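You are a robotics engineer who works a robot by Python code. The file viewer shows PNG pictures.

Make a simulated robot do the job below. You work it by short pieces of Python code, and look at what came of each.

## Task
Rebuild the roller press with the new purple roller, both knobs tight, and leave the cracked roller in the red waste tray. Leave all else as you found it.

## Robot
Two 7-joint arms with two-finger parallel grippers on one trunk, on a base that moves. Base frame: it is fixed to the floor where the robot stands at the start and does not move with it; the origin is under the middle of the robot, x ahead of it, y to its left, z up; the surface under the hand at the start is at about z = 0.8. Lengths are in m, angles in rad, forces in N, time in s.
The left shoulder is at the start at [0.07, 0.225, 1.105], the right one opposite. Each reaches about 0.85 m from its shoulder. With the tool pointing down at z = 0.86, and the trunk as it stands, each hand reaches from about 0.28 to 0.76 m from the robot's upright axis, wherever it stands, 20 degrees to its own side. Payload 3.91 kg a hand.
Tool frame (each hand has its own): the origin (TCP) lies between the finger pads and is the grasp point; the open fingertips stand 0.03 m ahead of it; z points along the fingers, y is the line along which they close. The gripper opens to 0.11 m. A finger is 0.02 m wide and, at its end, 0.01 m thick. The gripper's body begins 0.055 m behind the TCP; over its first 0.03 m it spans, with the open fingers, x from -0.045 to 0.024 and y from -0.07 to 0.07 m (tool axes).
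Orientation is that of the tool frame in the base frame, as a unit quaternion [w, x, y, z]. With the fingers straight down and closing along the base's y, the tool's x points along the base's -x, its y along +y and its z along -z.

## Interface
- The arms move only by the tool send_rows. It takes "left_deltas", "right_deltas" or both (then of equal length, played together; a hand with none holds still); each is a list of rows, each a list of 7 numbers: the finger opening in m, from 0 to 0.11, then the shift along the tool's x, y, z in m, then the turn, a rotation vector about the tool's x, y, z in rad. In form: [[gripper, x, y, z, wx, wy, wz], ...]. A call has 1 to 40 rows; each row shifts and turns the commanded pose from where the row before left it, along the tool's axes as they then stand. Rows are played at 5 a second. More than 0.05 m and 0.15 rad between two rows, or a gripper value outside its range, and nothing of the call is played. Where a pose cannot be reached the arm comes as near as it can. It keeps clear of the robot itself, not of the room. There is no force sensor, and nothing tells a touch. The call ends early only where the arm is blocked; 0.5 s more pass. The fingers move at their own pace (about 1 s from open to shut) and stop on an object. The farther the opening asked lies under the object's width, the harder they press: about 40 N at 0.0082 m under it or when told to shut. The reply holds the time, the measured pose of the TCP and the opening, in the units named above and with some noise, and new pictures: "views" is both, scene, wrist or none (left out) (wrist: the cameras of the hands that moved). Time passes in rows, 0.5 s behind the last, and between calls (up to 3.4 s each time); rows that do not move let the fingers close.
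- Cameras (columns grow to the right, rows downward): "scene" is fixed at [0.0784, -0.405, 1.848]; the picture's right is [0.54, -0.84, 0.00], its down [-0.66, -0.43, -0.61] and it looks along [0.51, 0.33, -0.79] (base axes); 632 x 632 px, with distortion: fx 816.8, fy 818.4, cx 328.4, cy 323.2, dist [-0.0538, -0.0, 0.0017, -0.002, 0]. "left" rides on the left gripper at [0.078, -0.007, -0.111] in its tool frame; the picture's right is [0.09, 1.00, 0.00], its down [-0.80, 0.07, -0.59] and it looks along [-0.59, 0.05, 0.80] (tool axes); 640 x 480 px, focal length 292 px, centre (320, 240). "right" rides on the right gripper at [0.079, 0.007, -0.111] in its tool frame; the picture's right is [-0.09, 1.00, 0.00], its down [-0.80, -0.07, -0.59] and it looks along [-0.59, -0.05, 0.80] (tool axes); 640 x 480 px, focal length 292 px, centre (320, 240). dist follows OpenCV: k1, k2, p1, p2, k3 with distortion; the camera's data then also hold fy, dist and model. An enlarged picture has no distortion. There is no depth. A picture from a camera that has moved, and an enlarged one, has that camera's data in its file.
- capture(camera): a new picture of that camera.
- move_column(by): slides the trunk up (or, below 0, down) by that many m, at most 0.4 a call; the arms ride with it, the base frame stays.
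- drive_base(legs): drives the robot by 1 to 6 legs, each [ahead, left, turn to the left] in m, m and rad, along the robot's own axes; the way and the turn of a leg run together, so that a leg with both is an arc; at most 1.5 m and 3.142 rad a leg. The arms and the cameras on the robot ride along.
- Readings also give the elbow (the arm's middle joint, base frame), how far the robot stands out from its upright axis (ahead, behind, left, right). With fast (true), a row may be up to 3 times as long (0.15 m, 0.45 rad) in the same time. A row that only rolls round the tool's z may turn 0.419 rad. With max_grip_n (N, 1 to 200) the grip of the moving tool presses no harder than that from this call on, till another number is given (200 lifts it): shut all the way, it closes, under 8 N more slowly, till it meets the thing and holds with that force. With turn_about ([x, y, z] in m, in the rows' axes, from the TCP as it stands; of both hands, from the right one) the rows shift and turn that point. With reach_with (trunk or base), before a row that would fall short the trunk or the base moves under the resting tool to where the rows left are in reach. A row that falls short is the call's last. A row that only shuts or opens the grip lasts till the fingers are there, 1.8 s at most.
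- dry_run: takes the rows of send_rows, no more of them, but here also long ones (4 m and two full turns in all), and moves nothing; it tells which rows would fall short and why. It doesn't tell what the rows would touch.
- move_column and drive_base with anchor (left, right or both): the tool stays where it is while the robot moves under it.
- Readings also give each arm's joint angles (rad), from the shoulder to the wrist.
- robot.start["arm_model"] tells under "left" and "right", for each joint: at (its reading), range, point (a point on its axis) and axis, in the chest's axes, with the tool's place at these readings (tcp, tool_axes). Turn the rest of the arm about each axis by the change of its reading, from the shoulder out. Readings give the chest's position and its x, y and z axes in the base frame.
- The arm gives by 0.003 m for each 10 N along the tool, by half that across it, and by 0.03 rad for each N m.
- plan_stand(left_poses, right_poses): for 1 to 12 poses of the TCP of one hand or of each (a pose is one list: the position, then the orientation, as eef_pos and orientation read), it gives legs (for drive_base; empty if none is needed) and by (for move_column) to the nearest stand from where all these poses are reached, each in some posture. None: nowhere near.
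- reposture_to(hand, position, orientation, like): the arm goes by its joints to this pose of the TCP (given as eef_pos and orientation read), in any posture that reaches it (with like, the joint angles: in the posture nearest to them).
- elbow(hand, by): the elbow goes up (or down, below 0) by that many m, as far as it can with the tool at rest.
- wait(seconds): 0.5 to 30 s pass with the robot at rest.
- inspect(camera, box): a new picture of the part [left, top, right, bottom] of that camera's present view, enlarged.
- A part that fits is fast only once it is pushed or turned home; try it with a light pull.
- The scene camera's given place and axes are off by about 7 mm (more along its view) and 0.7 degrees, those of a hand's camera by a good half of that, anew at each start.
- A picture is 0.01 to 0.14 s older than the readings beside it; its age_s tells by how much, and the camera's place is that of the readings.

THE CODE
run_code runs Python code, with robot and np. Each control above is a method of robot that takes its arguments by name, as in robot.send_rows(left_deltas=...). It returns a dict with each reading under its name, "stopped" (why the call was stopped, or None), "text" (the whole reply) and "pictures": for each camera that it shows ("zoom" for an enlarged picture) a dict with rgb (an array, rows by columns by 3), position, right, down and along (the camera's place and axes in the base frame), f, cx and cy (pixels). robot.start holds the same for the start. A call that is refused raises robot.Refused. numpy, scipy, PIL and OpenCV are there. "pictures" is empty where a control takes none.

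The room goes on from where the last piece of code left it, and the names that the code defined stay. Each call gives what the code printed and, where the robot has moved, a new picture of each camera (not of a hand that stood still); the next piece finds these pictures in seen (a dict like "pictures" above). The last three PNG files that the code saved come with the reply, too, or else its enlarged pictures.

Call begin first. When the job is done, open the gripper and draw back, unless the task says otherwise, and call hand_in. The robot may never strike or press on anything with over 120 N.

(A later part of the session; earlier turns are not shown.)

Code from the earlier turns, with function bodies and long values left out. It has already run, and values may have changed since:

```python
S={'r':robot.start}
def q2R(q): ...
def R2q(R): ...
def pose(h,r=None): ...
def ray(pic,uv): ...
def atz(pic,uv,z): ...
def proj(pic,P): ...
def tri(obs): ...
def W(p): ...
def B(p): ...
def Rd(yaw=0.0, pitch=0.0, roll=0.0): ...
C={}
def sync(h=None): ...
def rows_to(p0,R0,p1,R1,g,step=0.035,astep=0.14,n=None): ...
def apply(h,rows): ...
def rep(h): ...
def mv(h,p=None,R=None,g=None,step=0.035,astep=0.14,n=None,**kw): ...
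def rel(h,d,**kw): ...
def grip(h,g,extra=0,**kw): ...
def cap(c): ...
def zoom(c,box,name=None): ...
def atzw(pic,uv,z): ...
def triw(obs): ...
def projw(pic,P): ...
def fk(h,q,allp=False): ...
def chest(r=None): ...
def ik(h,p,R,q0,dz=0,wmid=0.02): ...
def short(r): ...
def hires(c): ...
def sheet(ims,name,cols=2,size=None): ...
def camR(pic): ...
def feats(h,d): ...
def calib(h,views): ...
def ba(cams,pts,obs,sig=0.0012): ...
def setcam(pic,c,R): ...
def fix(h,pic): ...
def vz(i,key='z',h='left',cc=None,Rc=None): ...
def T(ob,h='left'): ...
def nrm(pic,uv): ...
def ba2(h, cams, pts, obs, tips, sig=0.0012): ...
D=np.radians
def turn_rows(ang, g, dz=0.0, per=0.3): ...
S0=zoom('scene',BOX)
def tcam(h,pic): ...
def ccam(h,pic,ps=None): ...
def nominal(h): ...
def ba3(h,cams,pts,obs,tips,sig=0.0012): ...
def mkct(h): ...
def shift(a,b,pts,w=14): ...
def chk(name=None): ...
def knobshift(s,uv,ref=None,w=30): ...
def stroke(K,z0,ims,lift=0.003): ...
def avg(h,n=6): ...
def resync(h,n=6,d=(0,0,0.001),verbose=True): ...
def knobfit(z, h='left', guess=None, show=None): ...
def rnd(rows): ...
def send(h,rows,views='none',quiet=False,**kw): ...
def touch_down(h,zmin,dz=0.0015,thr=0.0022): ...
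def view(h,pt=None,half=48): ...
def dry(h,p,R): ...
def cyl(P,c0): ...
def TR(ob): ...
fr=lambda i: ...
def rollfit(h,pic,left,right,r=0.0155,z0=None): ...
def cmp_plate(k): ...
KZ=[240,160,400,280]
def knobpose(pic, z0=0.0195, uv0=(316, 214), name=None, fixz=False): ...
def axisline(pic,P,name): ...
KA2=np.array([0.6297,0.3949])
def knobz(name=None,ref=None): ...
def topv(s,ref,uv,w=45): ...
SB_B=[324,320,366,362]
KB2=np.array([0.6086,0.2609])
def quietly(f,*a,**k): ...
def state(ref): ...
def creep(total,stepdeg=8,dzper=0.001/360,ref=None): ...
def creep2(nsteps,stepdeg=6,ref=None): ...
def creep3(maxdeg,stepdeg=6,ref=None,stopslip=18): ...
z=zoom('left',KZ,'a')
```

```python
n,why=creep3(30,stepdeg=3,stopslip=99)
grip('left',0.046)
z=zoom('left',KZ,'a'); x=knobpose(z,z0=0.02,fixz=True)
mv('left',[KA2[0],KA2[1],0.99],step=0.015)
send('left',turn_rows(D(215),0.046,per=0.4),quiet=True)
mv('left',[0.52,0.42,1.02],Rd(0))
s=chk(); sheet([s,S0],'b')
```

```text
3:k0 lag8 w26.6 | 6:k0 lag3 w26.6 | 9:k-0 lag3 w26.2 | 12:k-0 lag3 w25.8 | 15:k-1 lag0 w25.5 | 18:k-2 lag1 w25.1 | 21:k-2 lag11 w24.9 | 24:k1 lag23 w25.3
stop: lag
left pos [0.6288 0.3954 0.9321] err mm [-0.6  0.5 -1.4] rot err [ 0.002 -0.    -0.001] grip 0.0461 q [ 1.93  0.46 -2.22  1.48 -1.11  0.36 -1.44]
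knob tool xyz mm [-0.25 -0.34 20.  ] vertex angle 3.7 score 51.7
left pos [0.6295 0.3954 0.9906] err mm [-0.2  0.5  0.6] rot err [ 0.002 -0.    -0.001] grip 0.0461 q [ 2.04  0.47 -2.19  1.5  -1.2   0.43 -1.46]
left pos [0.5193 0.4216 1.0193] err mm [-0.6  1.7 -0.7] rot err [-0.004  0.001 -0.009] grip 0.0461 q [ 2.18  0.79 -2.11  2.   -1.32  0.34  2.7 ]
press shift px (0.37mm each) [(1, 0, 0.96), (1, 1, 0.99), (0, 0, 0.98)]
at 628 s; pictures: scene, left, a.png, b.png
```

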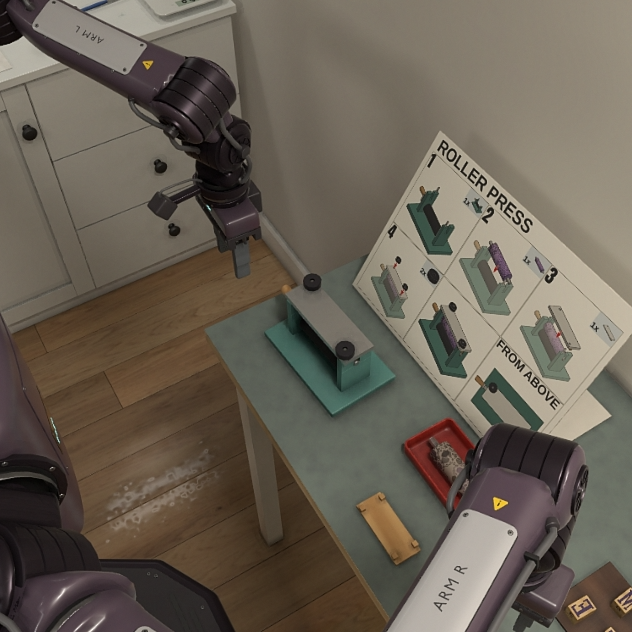

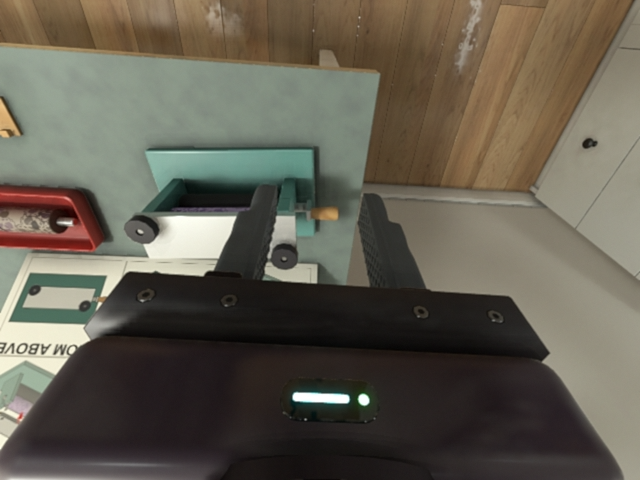

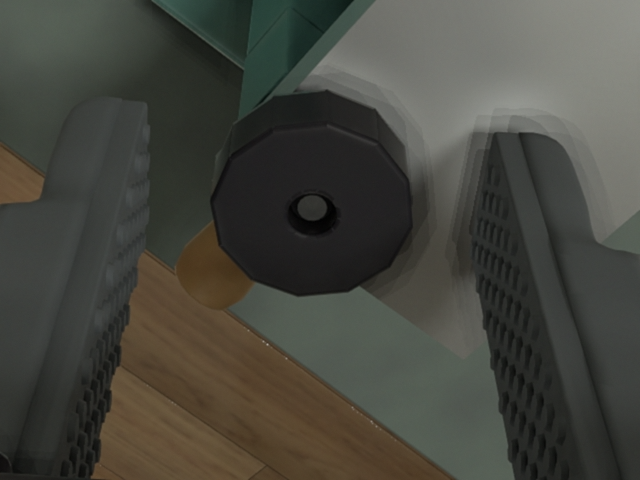

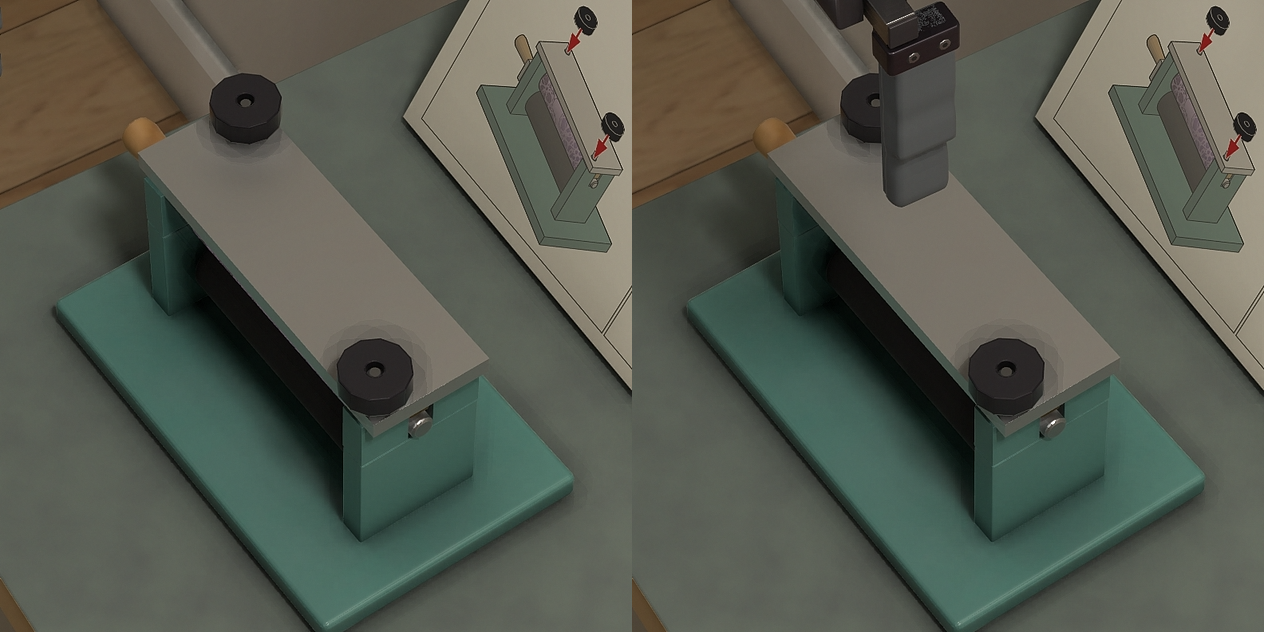

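```python
mv('left',[KB2[0],KB2[1],0.975],Rd(D(-5)))
mv('left',[KB2[0],KB2[1],0.9335],step=0.012)
x=knobpose(zoom('left',KZ),z0=0.0195,fixz=True)
grip('left',0.0,extra=1)
n,why=creep3(60,stepdeg=3,stopslip=99)
grip('left',0.046)
x=knobpose(zoom('left',KZ),z0=0.0195,fixz=True,name='a')
mv('left',[KB2[0],KB2[1],0.99],step=0.015)
mv('left',[0.50,0.33,0.98],Rd(0,0.45),g=0.11)
zoom('left',[180,70,460,280],'b'); chk()
```

```text
left pos [0.6074 0.2614 0.9751] err mm [-1.2  0.5  0.2] rot err [-0.005 -0.005 -0.005] grip 0.0461 q [ 1.93  0.2  -2.06  1.44 -1.2   0.4   2.71]
left pos [0.6087 0.2612 0.9325] err mm [ 0.1  0.3 -1. ] rot err [-0.004 -0.003 -0.005] grip 0.0461 q [ 1.85  0.18 -2.08  1.42 -1.15  0.34  2.71]
knob tool xyz mm [ 0.34 -0.04 19.5 ] vertex angle 2.4 score 58.1
left pos [0.6091 0.2602 0.9328] err mm [ 0.5 -0.7 -0.7] rot err [-0.002  0.002 -0.005] grip 0.0252 q [ 1.85  0.18 -2.08  1.41 -1.15  0.34  2.71]
3:k3 lag14 w25.6 | 6:k3 lag16 w25.9 | 9:k2 lag13 w26.3 | 12:k4 lag12 w26.7 | 15:k1 lag10 w26.8 | 18:k3 lag14 w26.9 | 21:k2 lag10 w26.9 | 24:k1 lag9 w26.8 | 27:k1 lag7 w26.7 | 30:k1 lag-2 w26.1 | 33:k1 lag4 w26.1 | 36:k3 lag0 w25.5 | 39:k1 lag4 w25.3 | 42:k1 lag9 w25.3 | 45:k3 lag21 w25.3 | 48:k2 lag14 w25.9 | 51:k2 lag17 w25.7 | 54:k1 lag20 w26.4 | 57:k2 lag11 w26.4 | 60:k3 lag11 w26.5
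stop: None
left pos [0.6086 0.2602 0.9333] err mm [ 0.  -0.6 -0.2] rot err [ 0.003  0.001 -0.007] grip 0.0459 q [ 1.96  0.12 -2.24  1.45 -1.    0.45  1.76]
knob tool xyz mm [ 1.48 -0.38 19.5 ] vertex angle 2.6 score 56.5
left pos [0.6082 0.2591 0.992 ] err mm [-0.4 -1.8  2. ] rot err [ 0.003  0.001 -0.007] grip 0.0459 q [ 2.06  0.15 -2.19  1.47 -1.08  0.53  1.74]
STOPPED None
clock: 647.3
left_eef_pos: [0.6005, 0.0488, 0.9819]
left_orientation: [0.199, 0.284, 0.937, -0.049]
left_grip_width: 0.1102
left_joint angles: [1.765, 0.665, -1.744, 2.229, -1.41, -0.328, 3.021]
left_elbow: [0.6353, 0.3554, 1.2665]
left hand out of reach, approached as far as the arm can: row 9 (row 9: joint 7 at its end (1 is at the shoulder); short by 0.011 m and 0.105 rad)
right_eef_pos: [0.4145, -0.3918, 0.998]
right_orientation: [0.0, -0.007, 1.0, 0.001]
right_grip_width: 0.0551
right_joint angles: [2.176, 1.086, -2.232, 1.735, -1.415, 0.246, 1.646]
right_elbow: [0.1267, -0.3697, 1.2993]
left joints allow a turn about the tool's z of: [6.109, 0.0]
trunk travel left (down, up): [-0.719, 0.221]
robot x, y, heading: [0.1754, 0.1515, -0.488]
stands out: [0.522, 0.265, 0.461, 0.561]
chest position: [0.1759, 0.1528, 1.223]
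chest axes: [[0.8834, -0.4685, -0.0037], [0.4685, 0.8835, 0.0012], [0.0027, -0.0028, 1.0]]
left pos [0.5075 0.3247 0.9819] err mm [ 7.5 -5.4  1.9] rot err [ 0.023  0.037 -0.096] grip 0.1102 q [ 1.76  0.66 -1.74  2.23 -1.41 -0.33  3.02]
Traceback (most recent call last):
  File "code85", line 10, in <module>
    mv('left',[0.50,0.33,0.98],Rd(0,0.45),g=0.11)
    ~~^^^^^^^^^^^^^^^^^^^^^^^^^^^^^^^^^^^^^^^^^^^
  File "code7", line 42, in mv
    return send(h,rows_to(p0,R0,p1,R1,G[h] if g is None else g,step,astep,n),**kw)
  File "code33", line 14, in send
    print('STOPPED',r['stopped']); print(r['text']); rep(h); sync(h); raise RuntimeError('stopped')
                                                                      ^^^^^^^^^^^^^^^^^^^^^^^^^^^^^
RuntimeError: stopped
at 647 s; pictures: scene, left, a.png
```

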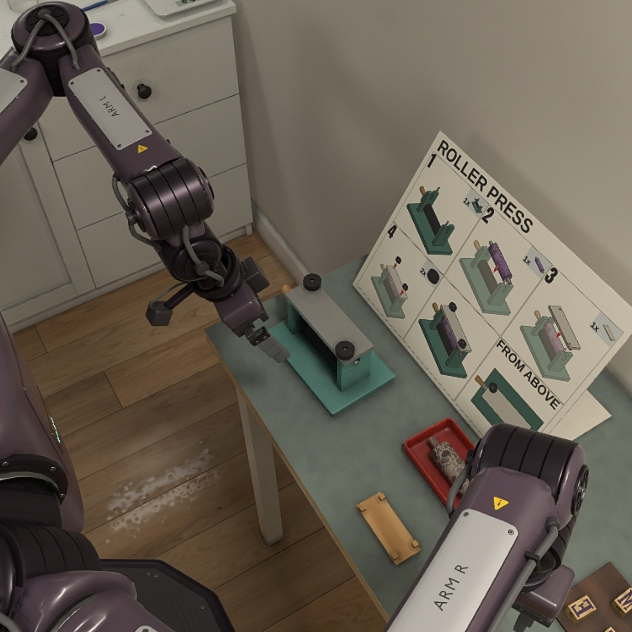

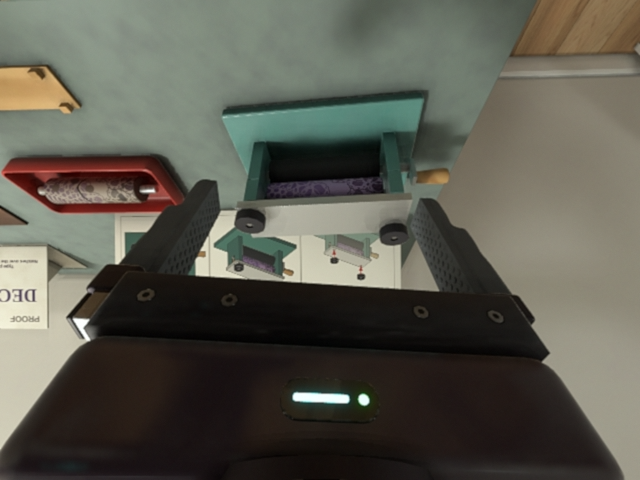

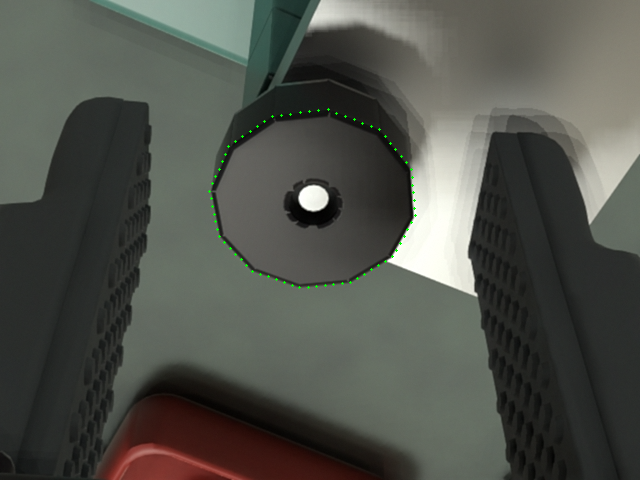

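```python
zoom('left',[200,70,470,272],'a')
mv('left',[0.50,0.40,1.04],Rd(-0.2),g=0.11)
print(dry('right',[0.50,-0.10,1.04],Rd(0.5)))
mv('right',[0.52,-0.14,1.04],g=0.11)
r=robot.wait(seconds=2); S['r']=r
s=chk('b'); zoom('right',[320,100,640,340]); f=cap('scene'); sheet([f,robot.start['pictures']['scene']],'c')
```

```text
left pos [0.5012 0.4024 1.039 ] err mm [ 1.3  2.3 -1. ] rot err [-0.01  -0.003  0.003] grip 0.1102 q [ 2.12  0.81 -1.94  2.06 -1.42  0.34  2.58]
every row is in reach
right pos [ 0.5179 -0.1407  1.0391] err mm [-2.  -0.7 -0.9] rot err [0.004 0.002 0.002] grip 0.1101 q [ 2.4   1.12 -2.34  1.87 -1.48  0.32  1.71]
press shift px (0.37mm each) [(1, 0, 0.96), (1, 1, 0.99), (0, 0, 0.98)]
at 652 s; pictures: scene, right, left, a.png, b.png, c.png
```

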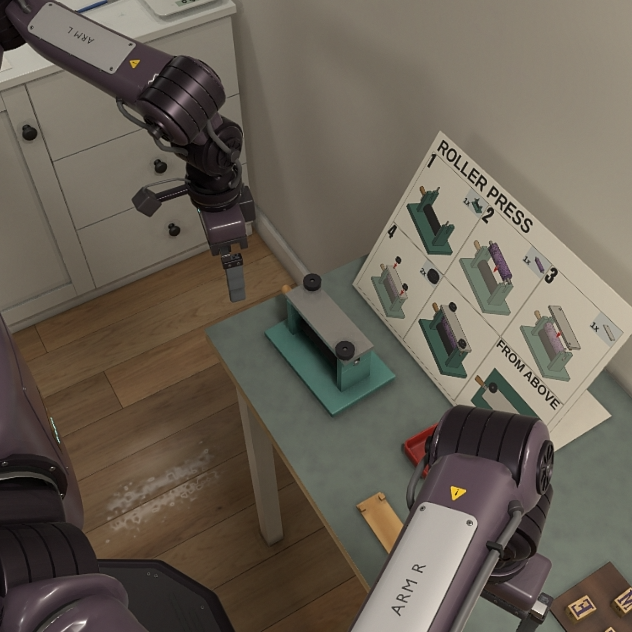

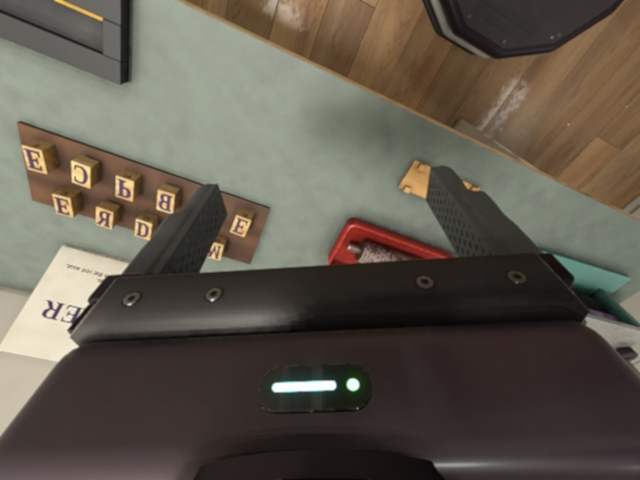

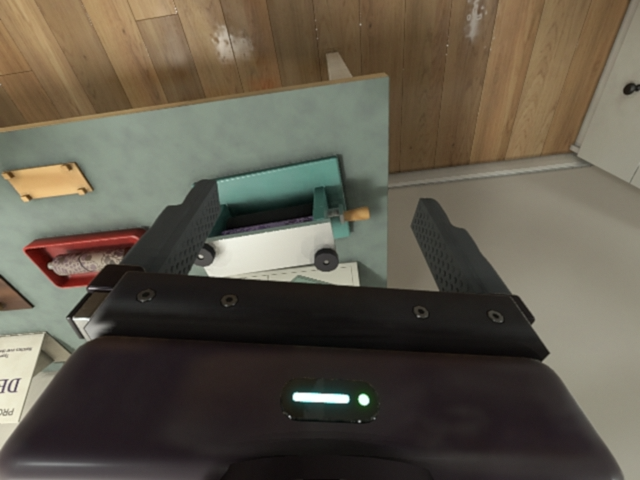

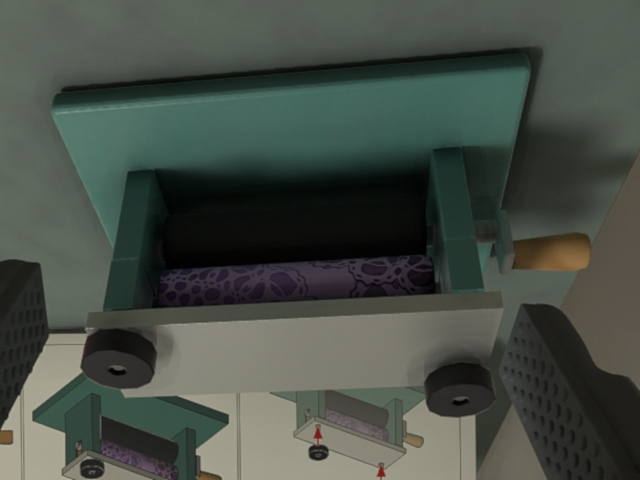

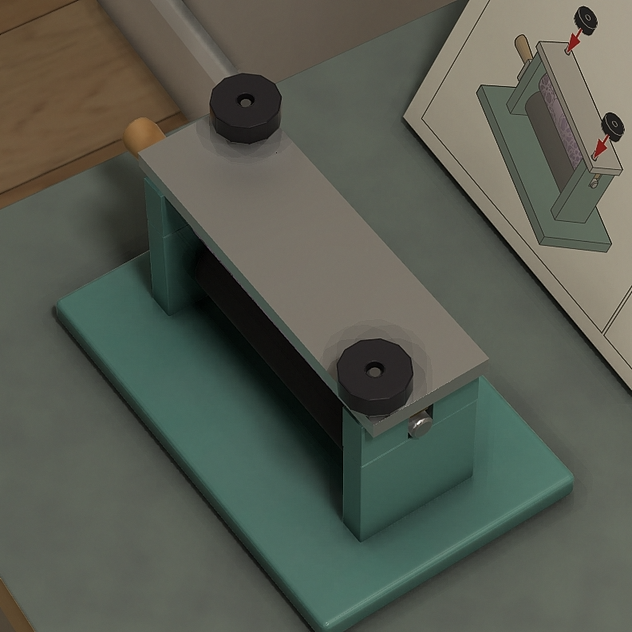

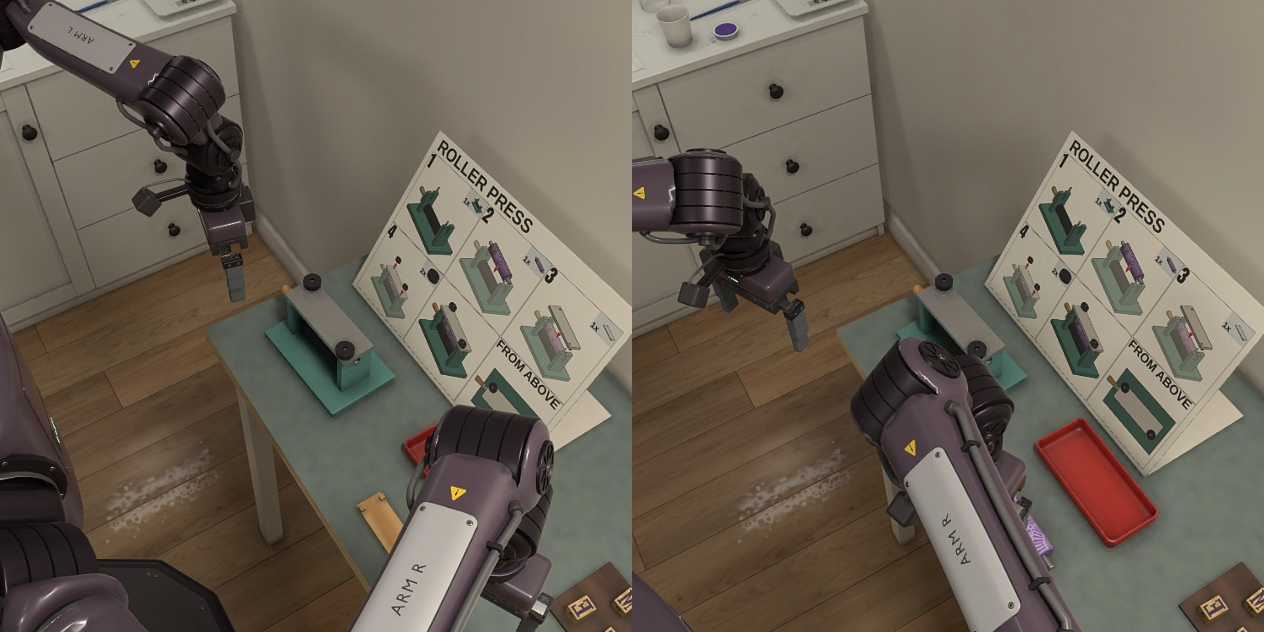

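Request:
hand_in()

```text
Handed in.
```

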